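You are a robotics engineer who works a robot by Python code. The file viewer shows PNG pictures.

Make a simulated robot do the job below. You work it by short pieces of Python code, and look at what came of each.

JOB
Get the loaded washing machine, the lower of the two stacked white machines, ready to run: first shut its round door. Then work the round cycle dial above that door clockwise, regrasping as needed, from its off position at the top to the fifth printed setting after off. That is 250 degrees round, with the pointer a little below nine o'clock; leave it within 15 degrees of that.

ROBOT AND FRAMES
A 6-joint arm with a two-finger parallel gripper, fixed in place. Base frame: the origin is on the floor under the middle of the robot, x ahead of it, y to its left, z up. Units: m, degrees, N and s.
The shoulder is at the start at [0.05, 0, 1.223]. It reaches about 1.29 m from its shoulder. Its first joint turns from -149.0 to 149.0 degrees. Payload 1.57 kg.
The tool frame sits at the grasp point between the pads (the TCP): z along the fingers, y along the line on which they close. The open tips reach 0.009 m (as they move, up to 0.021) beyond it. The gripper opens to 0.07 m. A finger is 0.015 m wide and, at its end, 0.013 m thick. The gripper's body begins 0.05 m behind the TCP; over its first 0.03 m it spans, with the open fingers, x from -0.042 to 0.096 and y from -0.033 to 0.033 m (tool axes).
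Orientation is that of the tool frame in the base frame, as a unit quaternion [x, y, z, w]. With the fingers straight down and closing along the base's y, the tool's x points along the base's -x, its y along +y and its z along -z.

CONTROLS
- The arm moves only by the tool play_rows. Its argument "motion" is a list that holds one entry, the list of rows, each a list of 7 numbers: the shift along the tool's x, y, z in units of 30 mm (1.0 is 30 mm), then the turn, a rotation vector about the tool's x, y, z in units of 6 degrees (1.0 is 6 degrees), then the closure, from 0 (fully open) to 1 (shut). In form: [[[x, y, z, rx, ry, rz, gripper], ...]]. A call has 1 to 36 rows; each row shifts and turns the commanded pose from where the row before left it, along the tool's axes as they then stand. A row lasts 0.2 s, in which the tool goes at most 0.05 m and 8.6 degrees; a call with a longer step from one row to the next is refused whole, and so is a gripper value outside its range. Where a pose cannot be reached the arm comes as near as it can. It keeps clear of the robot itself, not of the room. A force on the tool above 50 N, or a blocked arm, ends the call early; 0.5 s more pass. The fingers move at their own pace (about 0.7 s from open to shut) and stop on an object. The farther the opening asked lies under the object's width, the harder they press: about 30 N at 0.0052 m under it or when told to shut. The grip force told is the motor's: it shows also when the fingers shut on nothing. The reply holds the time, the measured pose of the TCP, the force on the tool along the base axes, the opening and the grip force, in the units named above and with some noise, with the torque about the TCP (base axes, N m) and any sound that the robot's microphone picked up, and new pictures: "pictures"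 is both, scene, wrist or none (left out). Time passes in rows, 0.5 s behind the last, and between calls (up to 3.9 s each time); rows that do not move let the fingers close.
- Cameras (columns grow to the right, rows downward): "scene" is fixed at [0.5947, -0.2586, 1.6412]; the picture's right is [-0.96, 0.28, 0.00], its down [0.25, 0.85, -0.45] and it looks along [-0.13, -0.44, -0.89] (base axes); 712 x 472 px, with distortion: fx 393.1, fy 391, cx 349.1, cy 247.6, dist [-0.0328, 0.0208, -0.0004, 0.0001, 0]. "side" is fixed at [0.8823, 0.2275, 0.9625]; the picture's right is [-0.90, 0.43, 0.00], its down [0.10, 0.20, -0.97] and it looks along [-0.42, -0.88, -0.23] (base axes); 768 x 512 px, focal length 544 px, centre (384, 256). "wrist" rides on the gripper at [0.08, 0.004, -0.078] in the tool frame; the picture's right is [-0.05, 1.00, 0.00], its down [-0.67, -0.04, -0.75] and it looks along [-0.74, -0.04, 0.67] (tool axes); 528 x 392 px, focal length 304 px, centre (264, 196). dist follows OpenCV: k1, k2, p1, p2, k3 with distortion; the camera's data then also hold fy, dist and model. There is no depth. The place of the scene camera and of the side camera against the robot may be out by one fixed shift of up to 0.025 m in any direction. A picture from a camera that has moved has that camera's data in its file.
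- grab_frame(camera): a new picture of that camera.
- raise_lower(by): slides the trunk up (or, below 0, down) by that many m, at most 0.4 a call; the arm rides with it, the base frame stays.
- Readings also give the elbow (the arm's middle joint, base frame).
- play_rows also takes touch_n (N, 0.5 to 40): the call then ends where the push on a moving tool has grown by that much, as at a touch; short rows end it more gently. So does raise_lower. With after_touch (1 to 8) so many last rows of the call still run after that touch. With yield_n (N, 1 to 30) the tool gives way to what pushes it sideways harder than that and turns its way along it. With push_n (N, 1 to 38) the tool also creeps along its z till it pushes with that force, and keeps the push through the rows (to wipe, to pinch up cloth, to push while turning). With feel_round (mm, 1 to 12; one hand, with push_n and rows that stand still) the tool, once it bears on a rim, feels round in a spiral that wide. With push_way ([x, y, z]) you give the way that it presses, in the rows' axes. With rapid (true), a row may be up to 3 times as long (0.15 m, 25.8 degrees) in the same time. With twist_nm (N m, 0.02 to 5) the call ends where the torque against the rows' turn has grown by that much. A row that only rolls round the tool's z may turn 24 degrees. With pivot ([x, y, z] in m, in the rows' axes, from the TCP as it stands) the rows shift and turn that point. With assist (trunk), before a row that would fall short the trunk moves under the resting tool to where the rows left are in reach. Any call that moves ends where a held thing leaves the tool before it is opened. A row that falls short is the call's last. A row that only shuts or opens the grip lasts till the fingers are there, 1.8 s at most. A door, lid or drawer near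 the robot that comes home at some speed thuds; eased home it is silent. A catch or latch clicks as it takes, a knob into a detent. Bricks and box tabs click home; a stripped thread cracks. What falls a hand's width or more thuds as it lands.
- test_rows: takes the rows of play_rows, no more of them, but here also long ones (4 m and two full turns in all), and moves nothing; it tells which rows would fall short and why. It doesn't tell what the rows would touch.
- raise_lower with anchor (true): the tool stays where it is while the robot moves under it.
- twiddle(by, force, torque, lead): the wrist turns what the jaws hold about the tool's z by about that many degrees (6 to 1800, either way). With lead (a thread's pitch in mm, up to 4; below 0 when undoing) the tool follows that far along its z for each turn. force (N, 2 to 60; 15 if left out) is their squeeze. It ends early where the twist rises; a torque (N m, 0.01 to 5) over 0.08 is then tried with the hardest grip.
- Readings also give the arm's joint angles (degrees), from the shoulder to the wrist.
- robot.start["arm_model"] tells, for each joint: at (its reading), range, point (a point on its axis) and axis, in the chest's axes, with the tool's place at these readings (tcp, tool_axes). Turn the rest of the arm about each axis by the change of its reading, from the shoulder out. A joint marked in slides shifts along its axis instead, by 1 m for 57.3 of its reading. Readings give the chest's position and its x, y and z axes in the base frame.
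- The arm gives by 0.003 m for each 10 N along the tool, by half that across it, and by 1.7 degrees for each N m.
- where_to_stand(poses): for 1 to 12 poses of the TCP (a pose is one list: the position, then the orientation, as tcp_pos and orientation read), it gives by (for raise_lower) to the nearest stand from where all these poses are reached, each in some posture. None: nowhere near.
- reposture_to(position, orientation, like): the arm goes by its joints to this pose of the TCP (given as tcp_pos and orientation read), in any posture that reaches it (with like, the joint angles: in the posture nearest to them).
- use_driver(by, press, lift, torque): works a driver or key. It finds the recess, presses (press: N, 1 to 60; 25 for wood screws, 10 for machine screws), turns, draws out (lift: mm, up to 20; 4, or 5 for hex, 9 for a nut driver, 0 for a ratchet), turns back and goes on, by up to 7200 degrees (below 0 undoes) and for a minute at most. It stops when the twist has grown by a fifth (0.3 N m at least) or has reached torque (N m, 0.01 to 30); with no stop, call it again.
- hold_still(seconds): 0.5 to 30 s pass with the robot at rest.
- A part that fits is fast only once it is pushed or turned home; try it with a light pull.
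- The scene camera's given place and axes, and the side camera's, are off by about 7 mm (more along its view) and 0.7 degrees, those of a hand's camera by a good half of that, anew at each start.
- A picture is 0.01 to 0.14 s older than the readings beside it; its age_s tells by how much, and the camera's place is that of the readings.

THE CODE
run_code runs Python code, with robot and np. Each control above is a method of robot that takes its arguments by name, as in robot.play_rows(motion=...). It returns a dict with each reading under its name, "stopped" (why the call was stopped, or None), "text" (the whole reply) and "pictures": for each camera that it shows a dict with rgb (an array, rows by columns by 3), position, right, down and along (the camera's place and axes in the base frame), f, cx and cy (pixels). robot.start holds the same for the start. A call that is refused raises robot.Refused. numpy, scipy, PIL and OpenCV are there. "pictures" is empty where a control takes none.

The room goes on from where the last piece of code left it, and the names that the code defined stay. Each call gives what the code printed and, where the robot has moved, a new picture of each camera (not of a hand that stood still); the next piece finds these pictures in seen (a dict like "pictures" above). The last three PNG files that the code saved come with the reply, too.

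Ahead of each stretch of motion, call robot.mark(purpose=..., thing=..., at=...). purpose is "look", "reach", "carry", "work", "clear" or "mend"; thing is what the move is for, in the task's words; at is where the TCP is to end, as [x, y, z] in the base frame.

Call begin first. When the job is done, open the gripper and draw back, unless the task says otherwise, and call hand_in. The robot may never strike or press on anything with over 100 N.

Request:
begin()

```text
The code runs in /workdir/runs/start0.
time: 0.0
tcp_pos: [0.0233, -0.7457, 1.0383]
orientation: [-0.001, 1.0, 0.0, 0.001]
contact_force: [0.0, 0.4, -0.4]
torque: [0.02, 0.0, 0.02]
gripper_width: 0.0699
finger_force: 0.1
joint angles: [92.1, 0.0, 6.8, 8.4, 0.0, -90.0, -92.1]
elbow: [0.026, -0.6438, 1.2207]
trunk travel left (down, up): [-0.718, 0.252]
chest position: [0.0006, -0.0005, 1.224]
chest axes: [[1.0, 0.0004, 0.0002], [-0.0004, 1.0, 0.0], [-0.0002, 0.0, 1.0]]
at 0 s; pictures: scene, wrist, side
```

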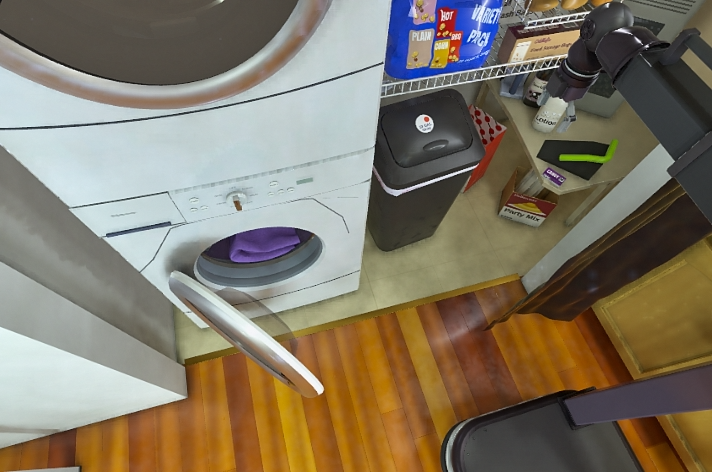

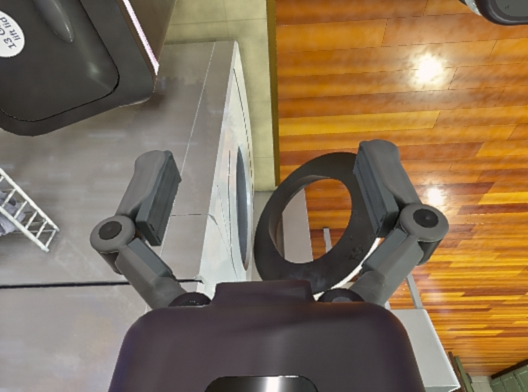

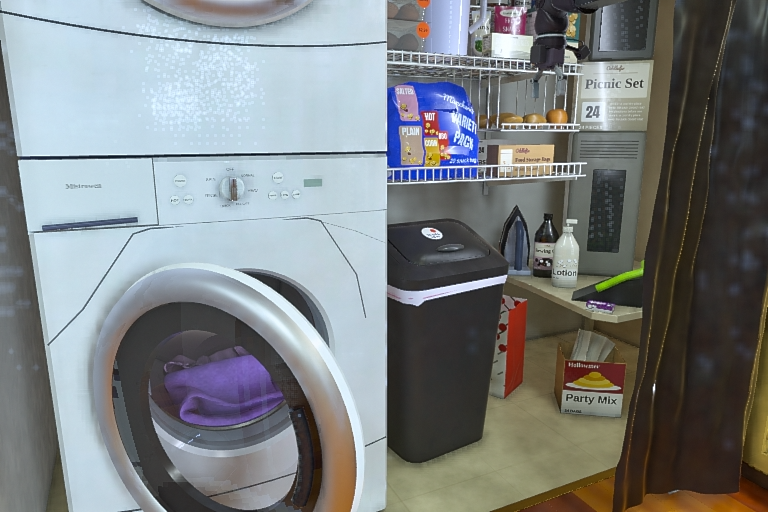

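```python
import numpy as np, cv2, json
from PIL import Image
s=robot.start
for k,v in s.items():
    if k!='pictures': print(k, v)
for c,p in s['pictures'].items():
    print(c,{k:(v if k!='rgb' else v.shape) for k,v in p.items()})
def crop(img,box,sc,name):
    im=Image.fromarray(img).crop(box); im=im.resize((im.width*sc,im.height*sc),Image.LANCZOS); im.save(name)
P=s['pictures']
crop(P['side']['rgb'],(150,150,350,230),6,'a.png')
crop(P['scene']['rgb'],(140,140,380,410),4,'b.png')
crop(P['wrist']['rgb'],(180,20,430,320),4,'c.png')
```

```text
stopped None
text time: 0.0
tcp_pos: [0.0233, -0.7457, 1.0383]
orientation: [-0.001, 1.0, 0.0, 0.001]
contact_force: [0.0, 0.4, -0.4]
torque: [0.02, 0.0, 0.02]
gripper_width: 0.0699
finger_force: 0.1
joint angles: [92.1, 0.0, 6.8, 8.4, 0.0, -90.0, -92.1]
elbow: [0.026, -0.6438, 1.2207]
trunk travel left (down, up): [-0.718, 0.252]
chest position: [0.0006, -0.0005, 1.224]
chest axes: [[1.0, 0.0004, 0.0002], [-0.0004, 1.0, 0.0], [-0.0002, 0.0, 1.0]]
time 0.0
tcp_pos [0.0233, -0.7457, 1.0383]
orientation [-0.001, 1.0, 0.0, 0.001]
contact_force [0.0, 0.4, -0.4]
torque [0.02, 0.0, 0.02]
gripper_width 0.0699
finger_force 0.1
joint angles [92.1, 0.0, 6.8, 8.4, 0.0, -90.0, -92.1]
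elbow [0.026, -0.6438, 1.2207]
trunk travel left (down, up) [-0.718, 0.252]
chest position [0.0006, -0.0005, 1.224]
chest axes [[1.0, 0.0004, 0.0002], [-0.0004, 1.0, 0.0], [-0.0002, 0.0, 1.0]]
arm_model {'at': [92.06, 0.01, 6.84, 8.41, 0.01, -89.99, -92.09], 'range': [[-147.0, 147.0], [0.0, 0.0], [0.0, 18.0], [0.0, 18.0], [-164.0, 164.0], [-115.0, 115.0], [-172.0, 172.0]], 'point': [[0.0503, 0.0001, -0.1099], [0.0503, 0.0001, 0.0001], [0.0331, -0.4791, 0.0002], [0.0271, -0.6457, 0.0002], [0.0271, -0.6457, 0.0002], [0.0235, -0.7457, 0.0002], [0.0235, -0.7457, -0.0648]], 'axis': [[-0.0002, 0.0, -1.0], [0.0, 0.0, 0.0], [-0.0359, -0.9994, 0.0001], [-0.0359, -0.9994, 0.0001], [-0.0359, -0.9994, 0.0001], [-0.9994, 0.0359, 0.0001], [-0.0001, -0.0002, -1.0]], 'slides': [False, False, True, True, False, False, False], 'tcp': [0.0235, -0.7457, -0.1859], 'tool_axes': [[-1.0, -0.0005, 0.0001], [-0.0005, 1.0, -0.0002], [-0.0001, -0.0002, -1.0]]}
scene {'position': array([ 0.5947, -0.2586,  1.6412]), 'right': array([-0.9598,  0.2807,  0.    ]), 'down': array([ 0.2501,  0.855 , -0.4544]), 'along': array([-0.1276, -0.4361, -0.8908]), 'f': 393.1, 'cx': 349.1, 'cy': 247.6, 'fy': 391.0, 'dist': array([-0.0328,  0.0208, -0.0004,  0.0001,  0.    ]), 'model': 'radial', 'age_s': 0.025, 'rgb': (472, 712, 3)}
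wrist {'position': array([-0.0587, -0.7416,  1.1137]), 'right': array([ 5.450e-02,  9.985e-01, -4.000e-04]), 'down': array([ 0.666, -0.036,  0.745]), 'along': array([ 0.7439, -0.0408, -0.667 ]), 'f': 304.2, 'cx': 264.0, 'cy': 196.0, 'age_s': 0.039, 'rgb': (392, 528, 3)}
side {'position': array([0.8823, 0.2275, 0.9625]), 'right': array([-0.9013,  0.4332,  0.    ]), 'down': array([ 0.0981,  0.204 , -0.974 ]), 'along': array([-0.422 , -0.8779, -0.2263]), 'f': 544.0, 'cx': 384.0, 'cy': 256.0, 'age_s': 0.045, 'rgb': (512, 768, 3)}
at 0 s; pictures: a.png, b.png, c.png
```

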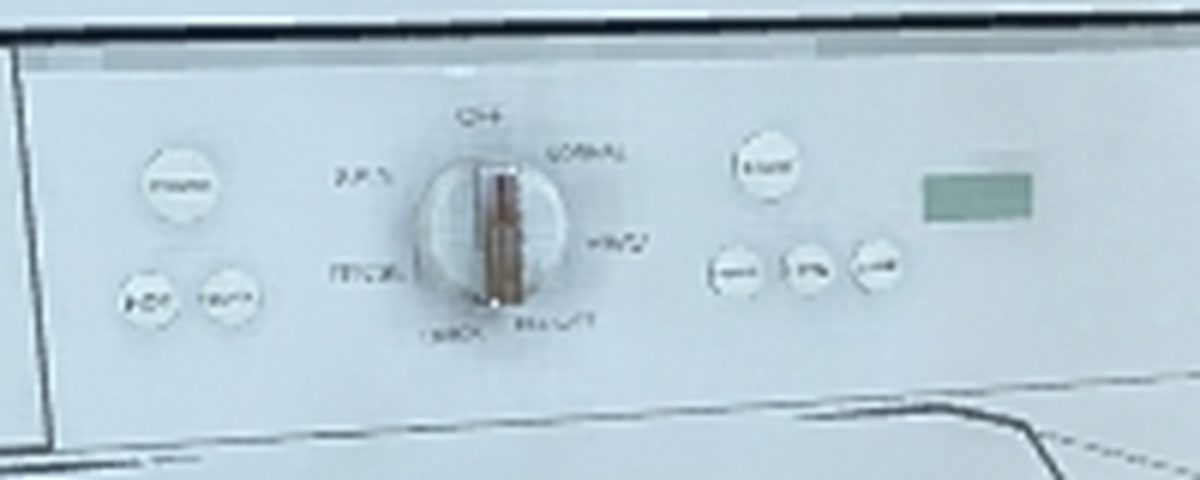

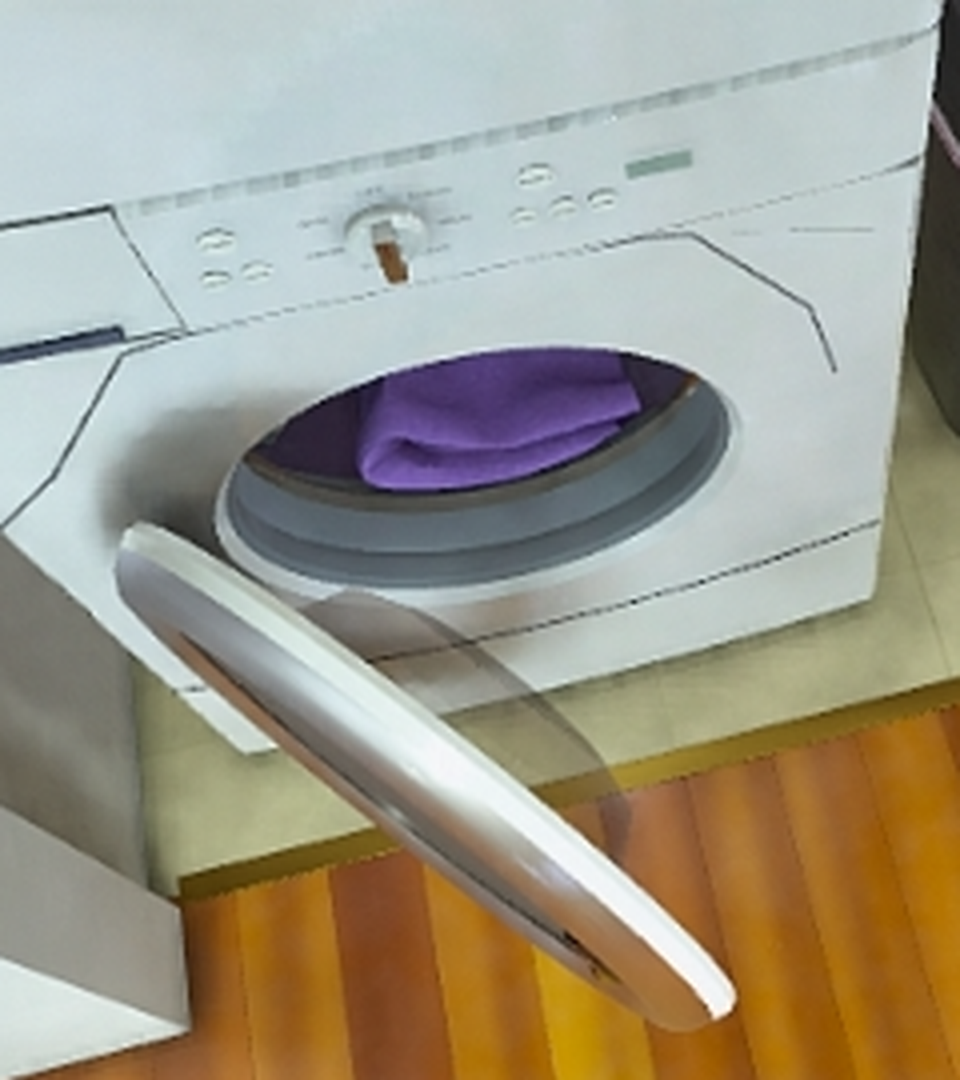

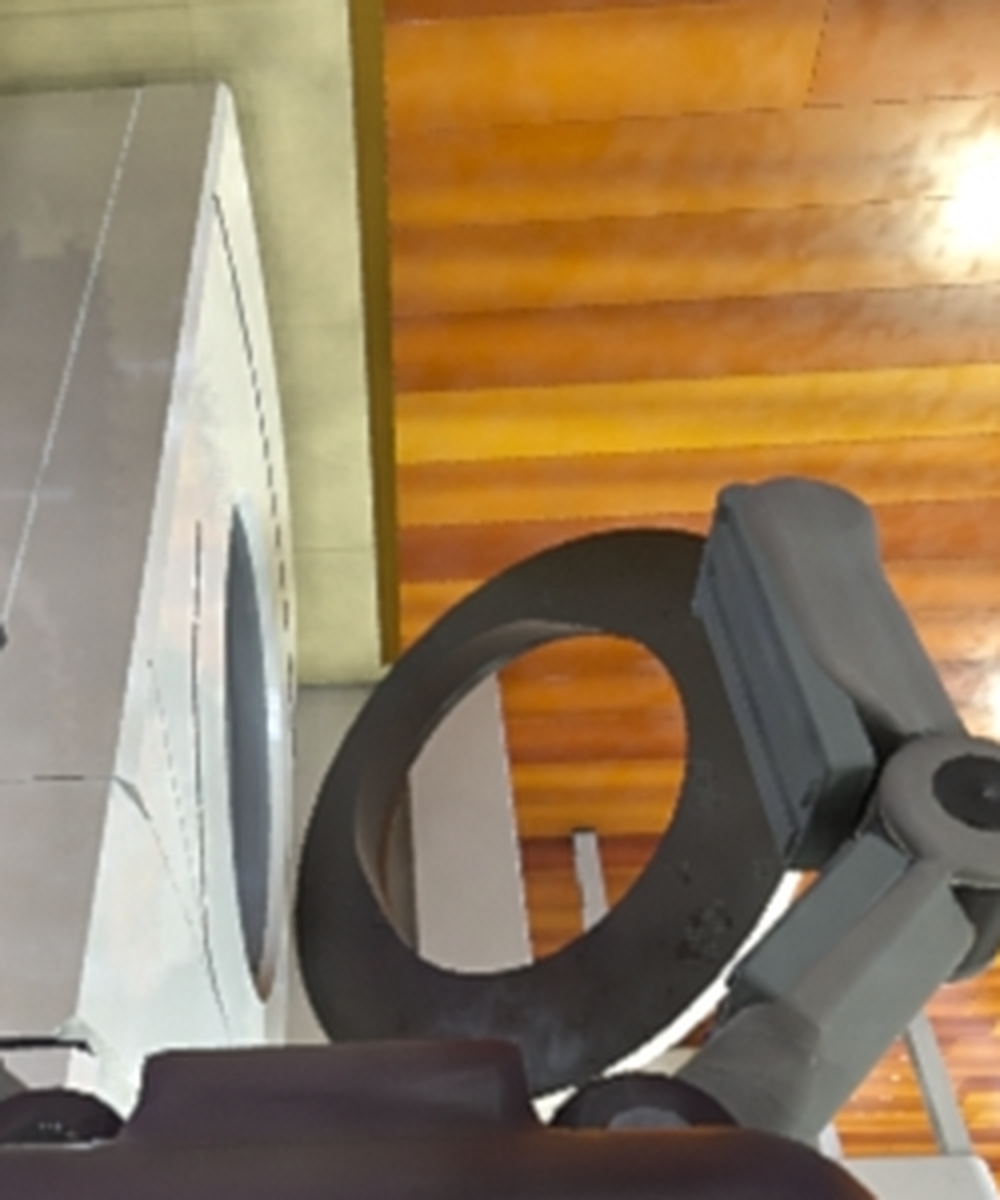

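```python
from scipy.spatial.transform import Rotation as Rot
from scipy.optimize import least_squares
def ray(p,u,v):
    fy=p.get('fy',p['f'])
    if 'dist' in p and p['dist'] is not None:
        K=np.array([[p['f'],0,p['cx']],[0,fy,p['cy']],[0,0,1.]])
        x,y=cv2.undistortPoints(np.array([[[u,v]]],float),K,np.array(p['dist'],float))[0,0]
    else:
        x,y=(u-p['cx'])/p['f'],(v-p['cy'])/fy
    d=np.array(p['along'])+x*np.array(p['right'])+y*np.array(p['down'])
    return np.array(p['position']),d/np.linalg.norm(d)
def proj(p,X):
    X=np.atleast_2d(X)-np.array(p['position'])
    c=np.stack([X@p['right'],X@p['down'],X@p['along']],1)
    x,y=c[:,0]/c[:,2],c[:,1]/c[:,2]
    if 'dist' in p and p['dist'] is not None:
        k1,k2,p1,p2,k3=p['dist']; r2=x*x+y*y; g=1+k1*r2+k2*r2**2+k3*r2**3
        x,y=x*g+2*p1*x*y+p2*(r2+2*x*x), y*g+p1*(r2+2*y*y)+2*p2*x*y
    return np.stack([p['cx']+p['f']*x,p['cy']+p.get('fy',p['f'])*y],1)
def tri(obs):
    A=np.zeros((3,3));b=np.zeros(3)
    for p,u,v in obs:
        o,d=ray(p,u,v);M=np.eye(3)-np.outer(d,d);A+=M;b+=M@o
    X=np.linalg.solve(A,b)
    return X,[np.round(proj(p,X)[0]-[u,v],1) for p,u,v in obs]
def avg(cam,n=8):
    L=[robot.grab_frame(camera=cam)['pictures'][cam] for i in range(n)]
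    p=dict(L[-1]); p['rgb']=np.mean([l['rgb'].astype(float) for l in L],0).round().astype(np.uint8); return p
S0=avg('scene');D0=avg('side');W0=avg('wrist')
def gcrop(img,box,sc,name,step=10,pts=None):
    x0,y0,x1,y1=box
    im=np.array(Image.fromarray(img).crop(box).resize(((x1-x0)*sc,(y1-y0)*sc),Image.BICUBIC))
    for x in range((x0//step+1)*step,x1,step):
        X=int((x-x0+.5)*sc); cv2.line(im,(X,0),(X,8),(255,0,0),1); cv2.putText(im,str(x),(X-12,20),0,0.4,(255,0,0),1)
    for y in range((y0//step+1)*step,y1,step):
        Y=int((y-y0+.5)*sc); cv2.line(im,(0,Y),(8,Y),(255,0,0),1); cv2.putText(im,str(y),(10,Y+4),0,0.4,(255,0,0),1)
    if pts is not None:
        for q,col in pts:
            for u,v in np.atleast_2d(q): cv2.circle(im,(int((u-x0+.5)*sc),int((v-y0+.5)*sc)),2,col,-1)
    Image.fromarray(im).save(name)
gcrop(D0['rgb'],(160,150,340,230),7,'a.png')
gcrop(S0['rgb'],(160,160,330,230),7,'b.png')
gcrop(D0['rgb'],(20,200,420,512),3,'c.png',20)
```

```text
at 0 s; pictures: a.png, b.png, c.png
```

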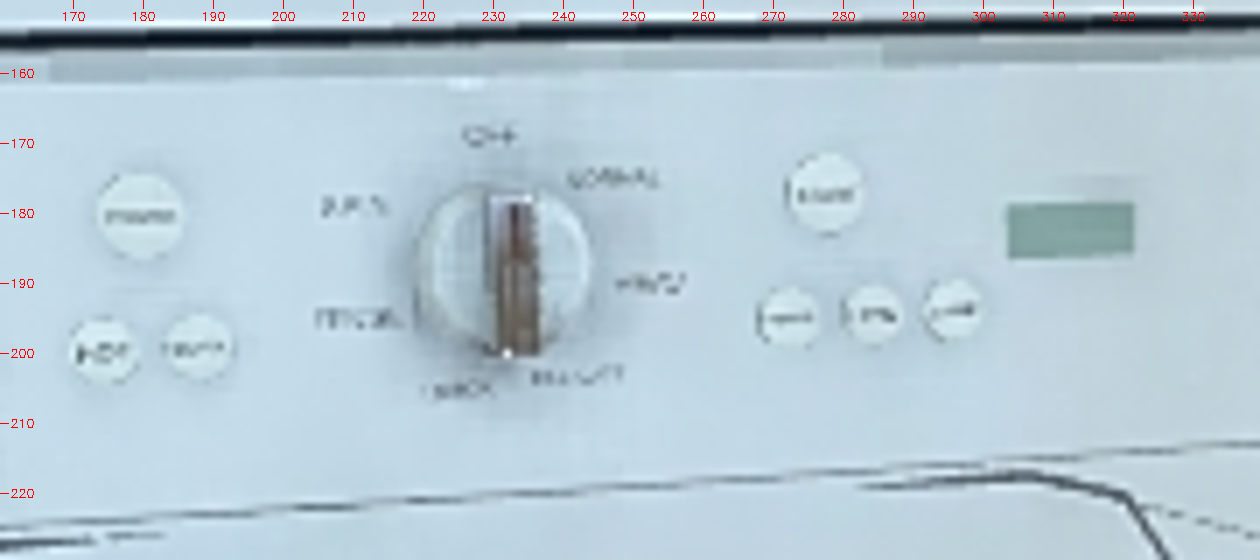

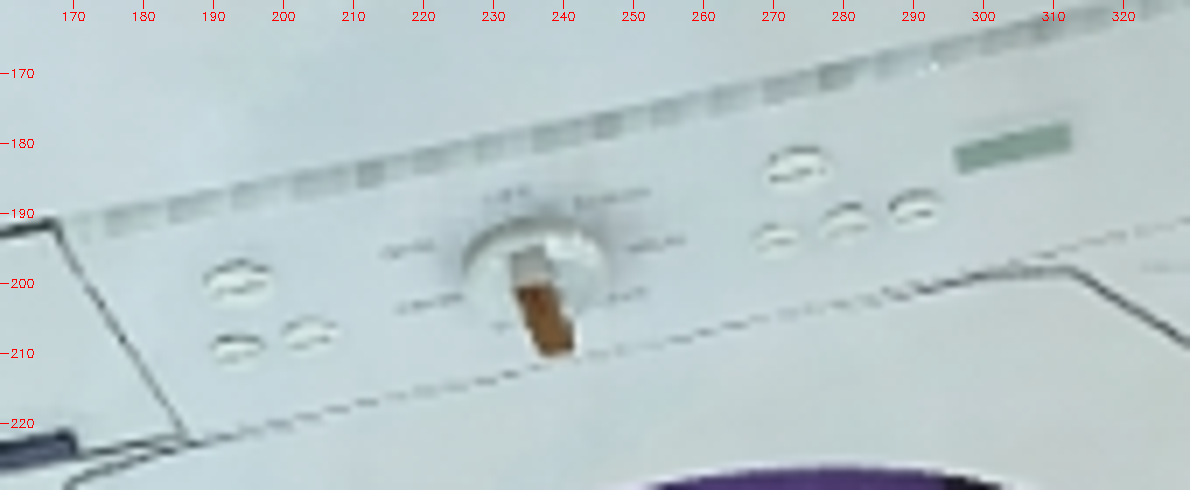

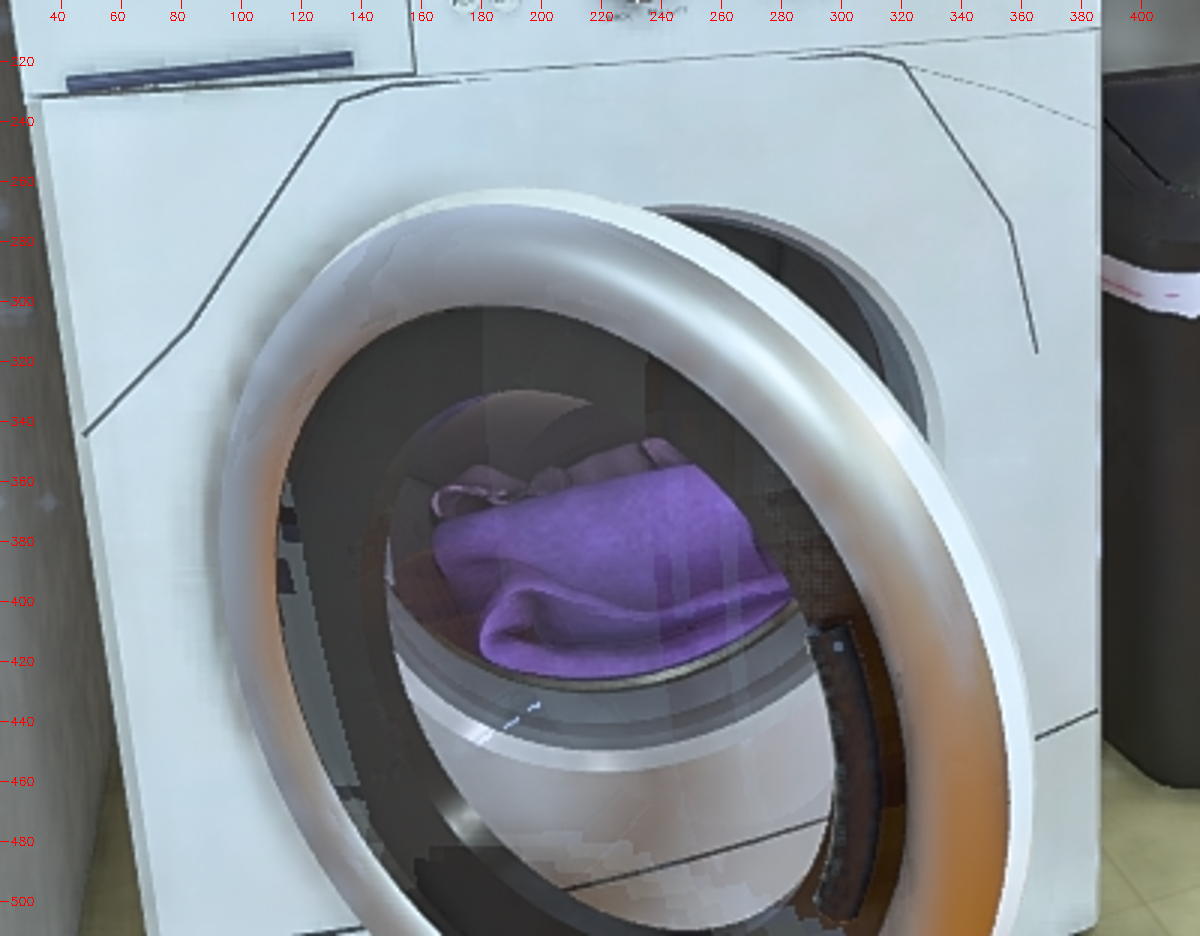

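```python
pairs={'power':((179.6,180.3),(193.5,200.0)),'hot':((174.3,199.6),(193.2,209.7)),'b2':((188,199),(203.6,207.2)),
'start':((277.8,177),(273.4,183.3)),'b3':((272.5,195),(270.3,193.7)),'b4':((284.2,194.3),(280.3,191.3)),'b5':((295.6,193.8),(290,189.3)),
'disp':((312.5,182.4),(304.2,180.6)),'bar_top':((232.8,177.8),(235.6,200.3)),'bar_bot':((233.8,200.2),(239.3,210.2)),
'off':((229.4,169),(232.3,187.2)),'drawer_br':((157.5,224.5),(186.3,222.8)),'line_c':((320.5,220.5),(313,198)),'line2':((356.5,274.5),(342.5,216.5)),'line3':((365,317),(348.3,232.5)),
'l4':((132.5,233.5),(170.5,228)),'l5':((82.5,309),(153,259.5))}
T={}
for k,(a,b) in pairs.items():
    X,e=tri([(D0,*a),(S0,*b)]);T[k]=X;print(k,X.round(4),e)
gcrop(S0['rgb'],(150,215,370,410),5,'a.png',10)
gcrop(W0['rgb'],(180,20,430,320),4,'b.png',10)
gcrop(S0['rgb'],(0,0,712,472),2,'c.png',40)
```

```text
power [ 0.7919 -0.8551  0.8735] [array([-4.6, -1.4]), array([3.8, 0.2])]
hot [ 0.8045 -0.854   0.8384] [array([-4.8, -1.4]), array([3.8, 0.2])]
b2 [ 0.7799 -0.8545  0.8379] [array([-4.5, -1.3]), array([3.6, 0.2])]
start [ 0.6049 -0.8514  0.8716] [array([-2.8, -0.6]), array([2.4, 0.3])]
b3 [ 0.6185 -0.849   0.8368] [array([-3.1, -0.7]), array([2.6, 0.3])]
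b4 [ 0.5939 -0.8494  0.8367] [array([-2.8, -0.6]), array([2.3, 0.3])]
b5 [ 0.5699 -0.8489  0.8364] [array([-2.5, -0.5]), array([2.1, 0.3])]
disp [ 0.5322 -0.8494  0.8576] [array([-2. , -0.4]), array([1.8, 0.2])]
bar_top [ 0.6984 -0.8248  0.876 ] [array([-3.4, -0.9]), array([2.8, 0.2])]
bar_bot [ 0.6997 -0.8244  0.834 ] [array([-3.6, -0.9]), array([2.9, 0.2])]
off [ 0.6984 -0.8529  0.8906] [array([-3.2, -0.9]), array([2.7, 0.2])]
drawer_br [ 0.8375 -0.8526  0.7941] [array([-4.8, -1.4]), array([3.7, 0.1])]
line_c [ 0.5173 -0.8482  0.7775] [array([-1.9, -0.3]), array([1.5, 0.2])]
line2 [ 0.4386 -0.8456  0.6517] [array([-2. , -0.2]), array([1.5, 0.3])]
line3 [ 0.4213 -0.8424  0.5513] [array([-2.3, -0.2]), array([1.6, 0.3])]
l4 [ 0.8814 -0.8583  0.7801] [array([-5.2, -1.5]), array([3.9, 0.1])]
l5 [ 0.9792 -0.8591  0.6495] [array([-7.1, -1.7]), array([ 4.6, -0.1])]
at 0 s; pictures: a.png, b.png, c.png
```

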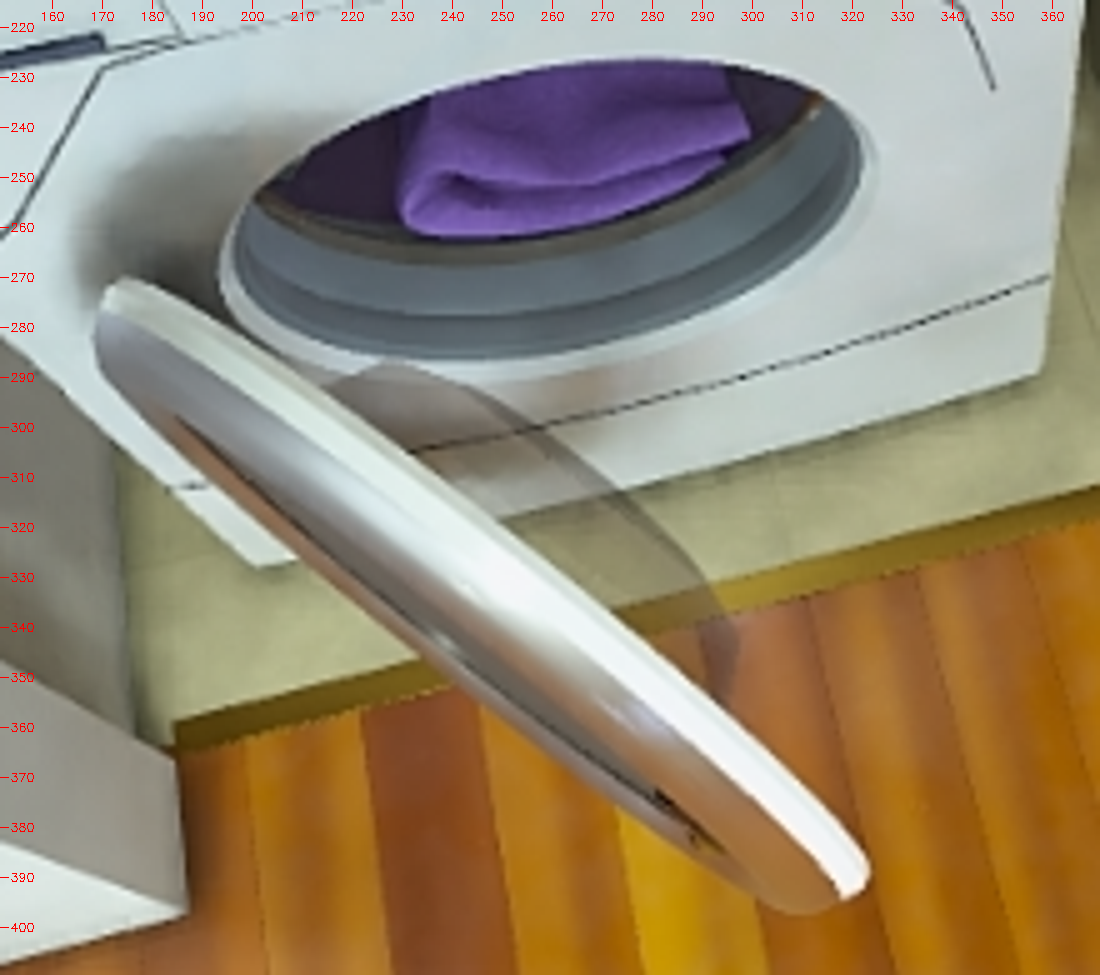

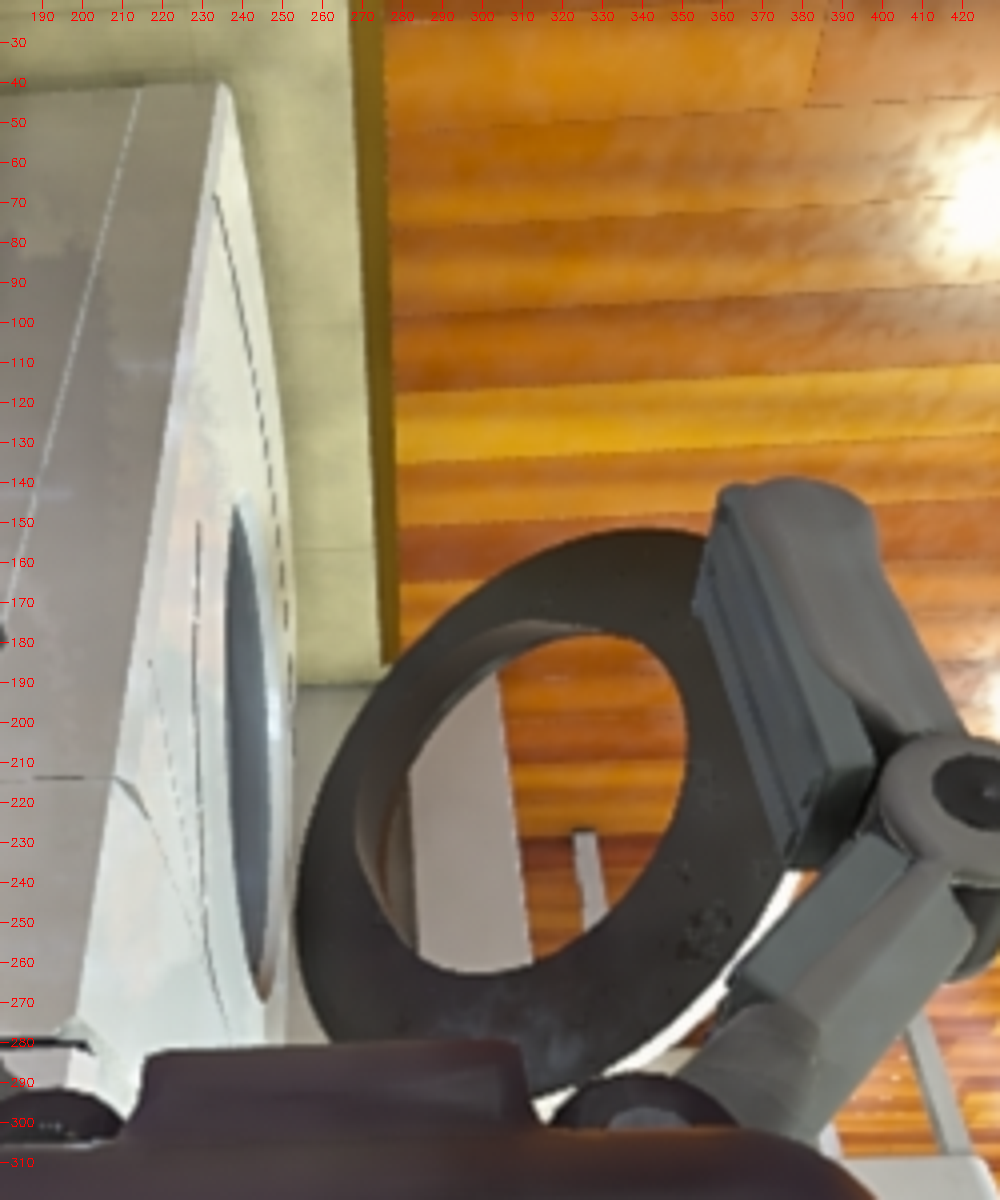

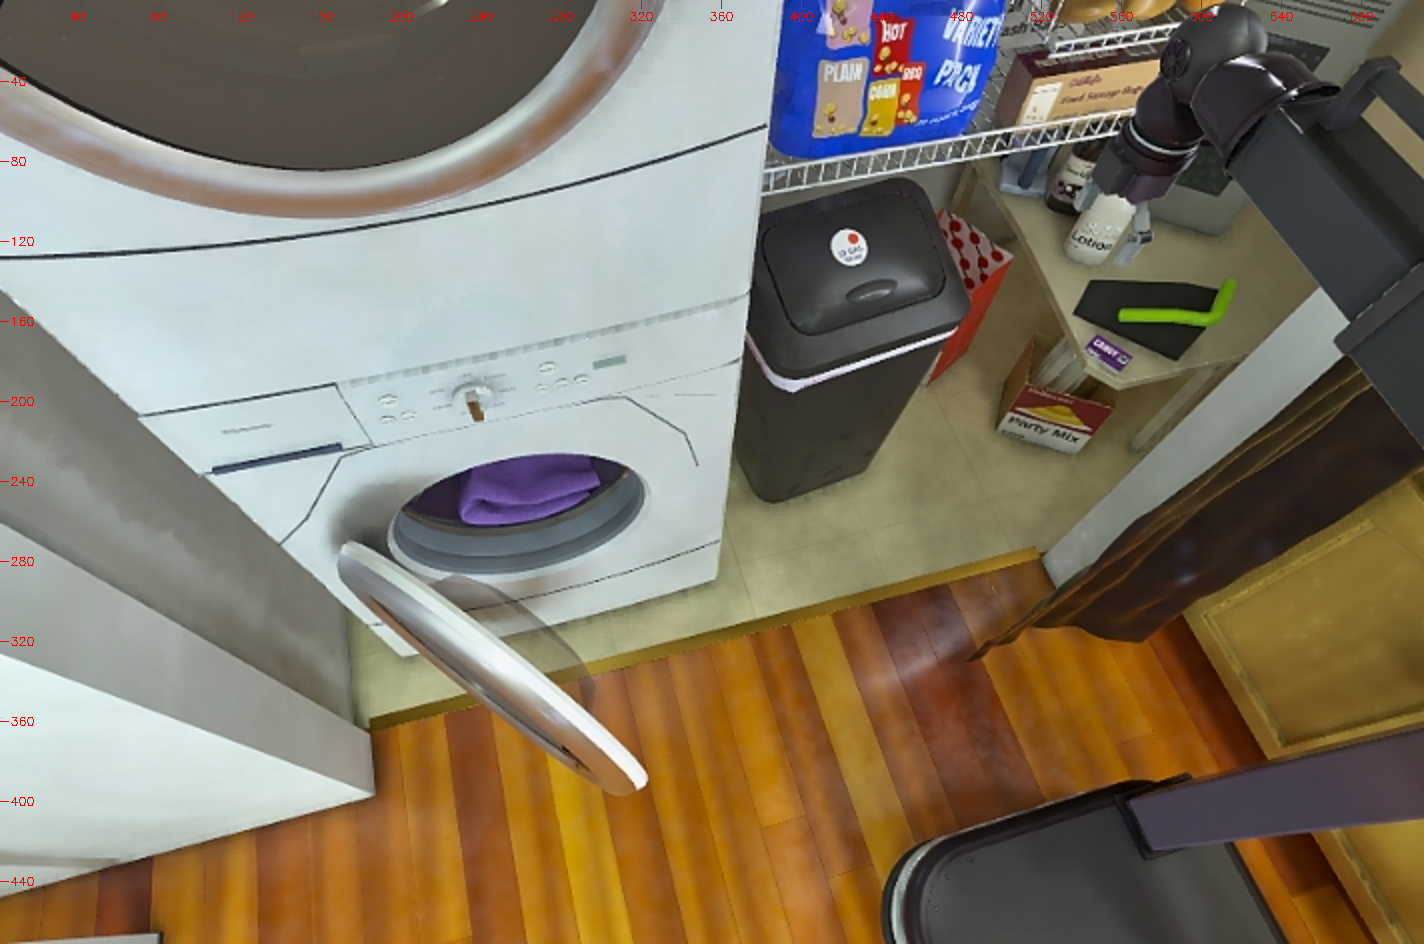

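```python
gcrop(S0['rgb'],(370,60,640,300),5,'a.png',10)
gcrop(D0['rgb'],(380,200,660,512),4,'b.png',10)
gcrop(W0['rgb'],(0,0,300,310),4,'c.png',10)
```

```text
at 0 s; pictures: a.png, b.png, c.png
```

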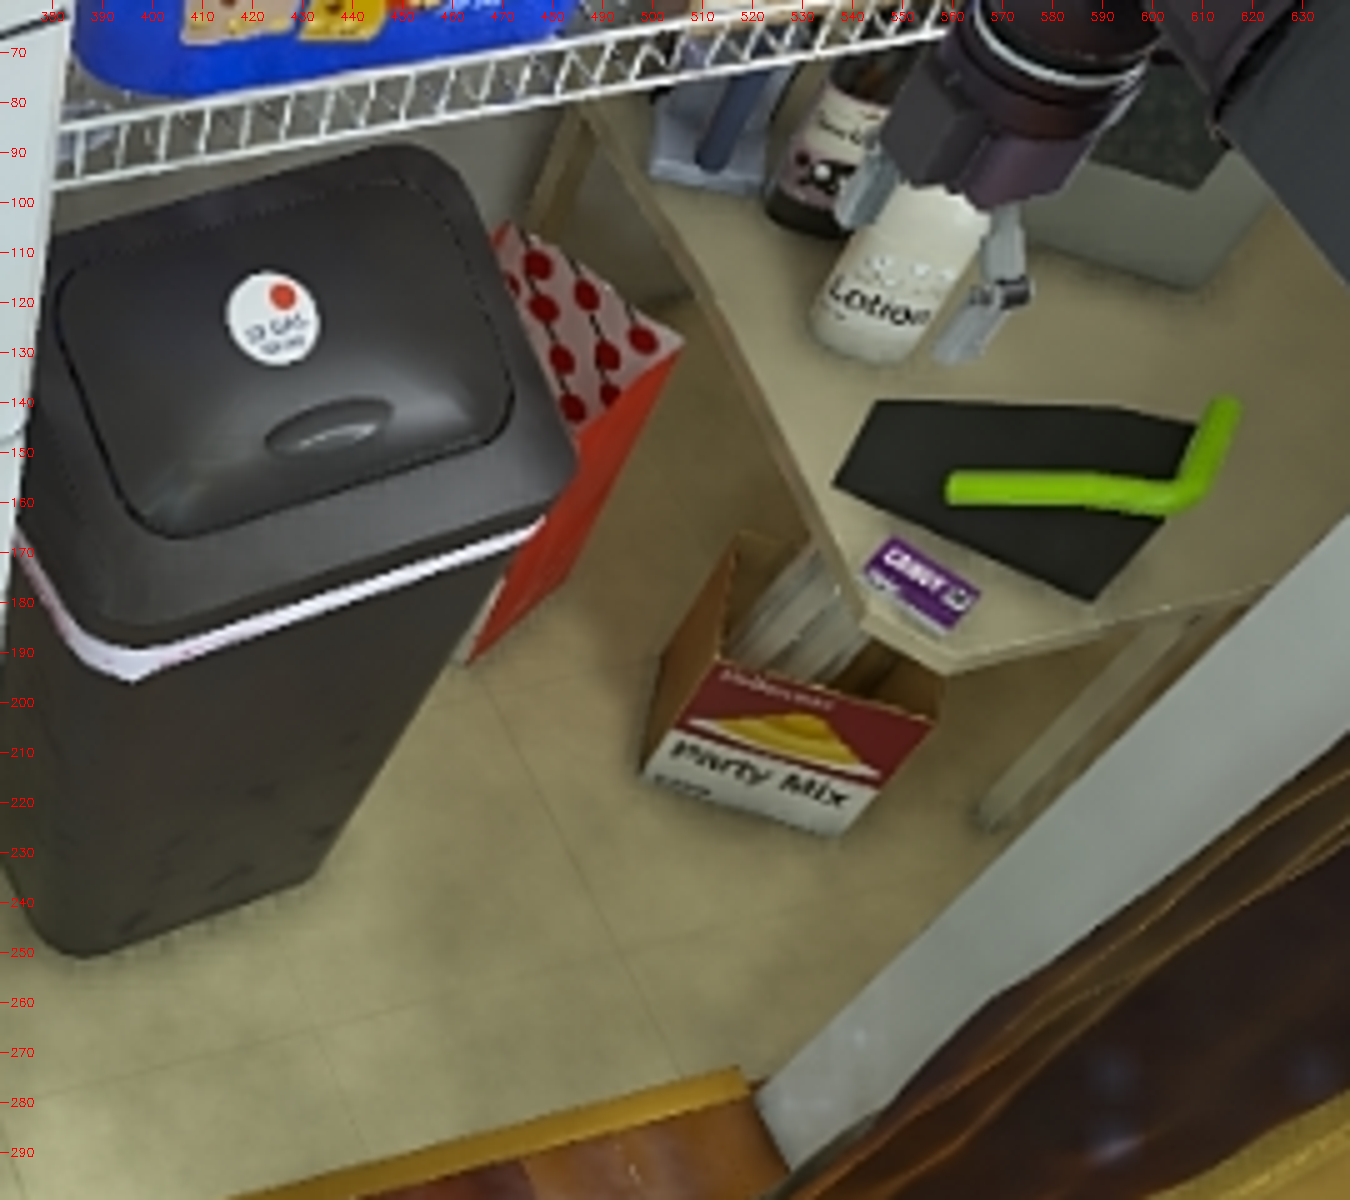

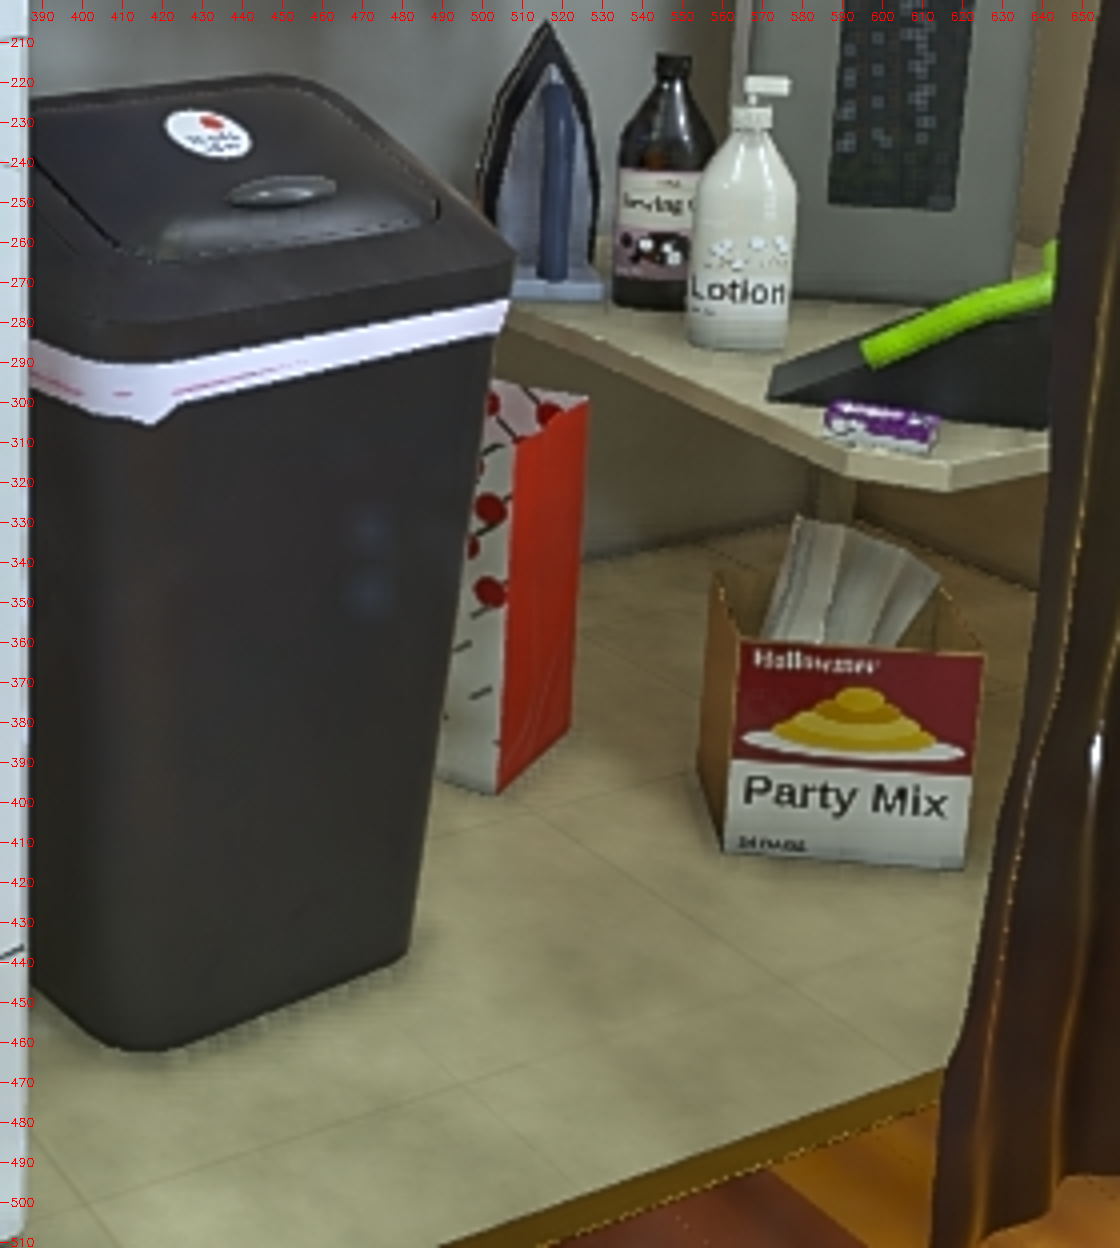

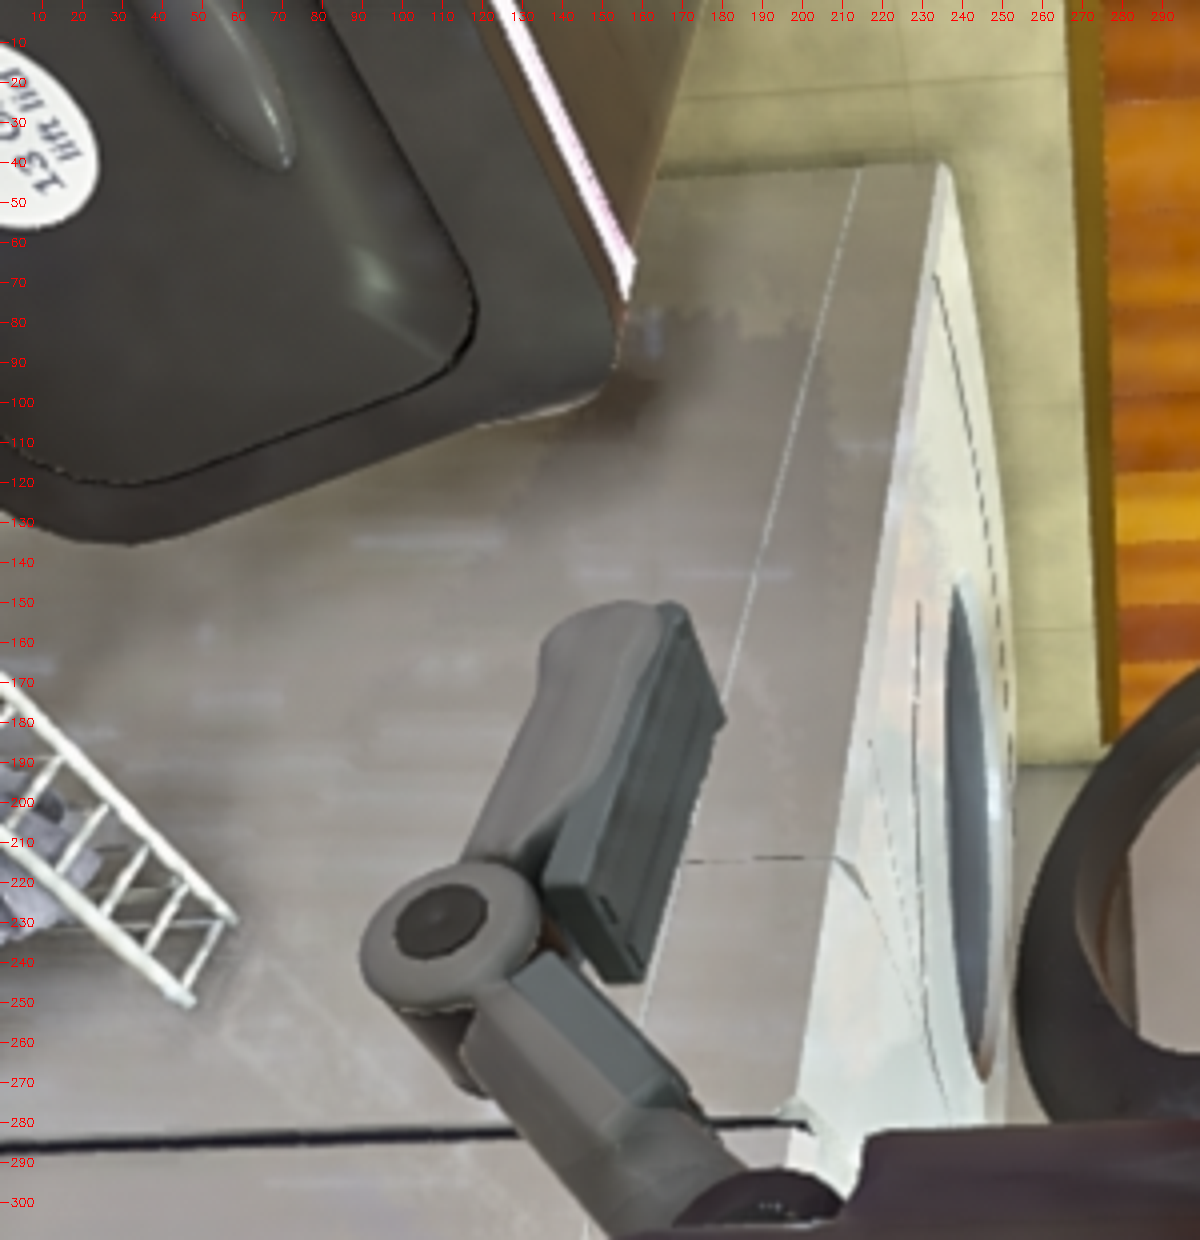

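```python
tcp=np.array(s['tcp_pos'])
tips=np.array([tcp+[0,0.0415,-0.009],tcp+[0,-0.0415,-0.009],tcp])
gcrop(S0['rgb'],(510,30,630,150),8,'a.png',10,[(proj(S0,tips),(255,0,0))])
gcrop(D0['rgb'],(500,0,620,110),8,'b.png',10,[(proj(D0,tips),(255,0,0))])
print(proj(S0,tips),proj(D0,tips),proj(W0,tips))
```

```text
[[552.17593914 130.2511432 ]
 [532.82886113 102.83159317]
 [544.14719243 113.05397761]] [[557.00708421  97.5608038 ]
 [531.02865999  99.44563725]
 [543.89507177  94.28960693]] [[373.95853086 170.7419416 ]
 [159.25437667 179.08806909]
 [265.10619541 192.14246725]]
at 0 s; pictures: a.png, b.png
```

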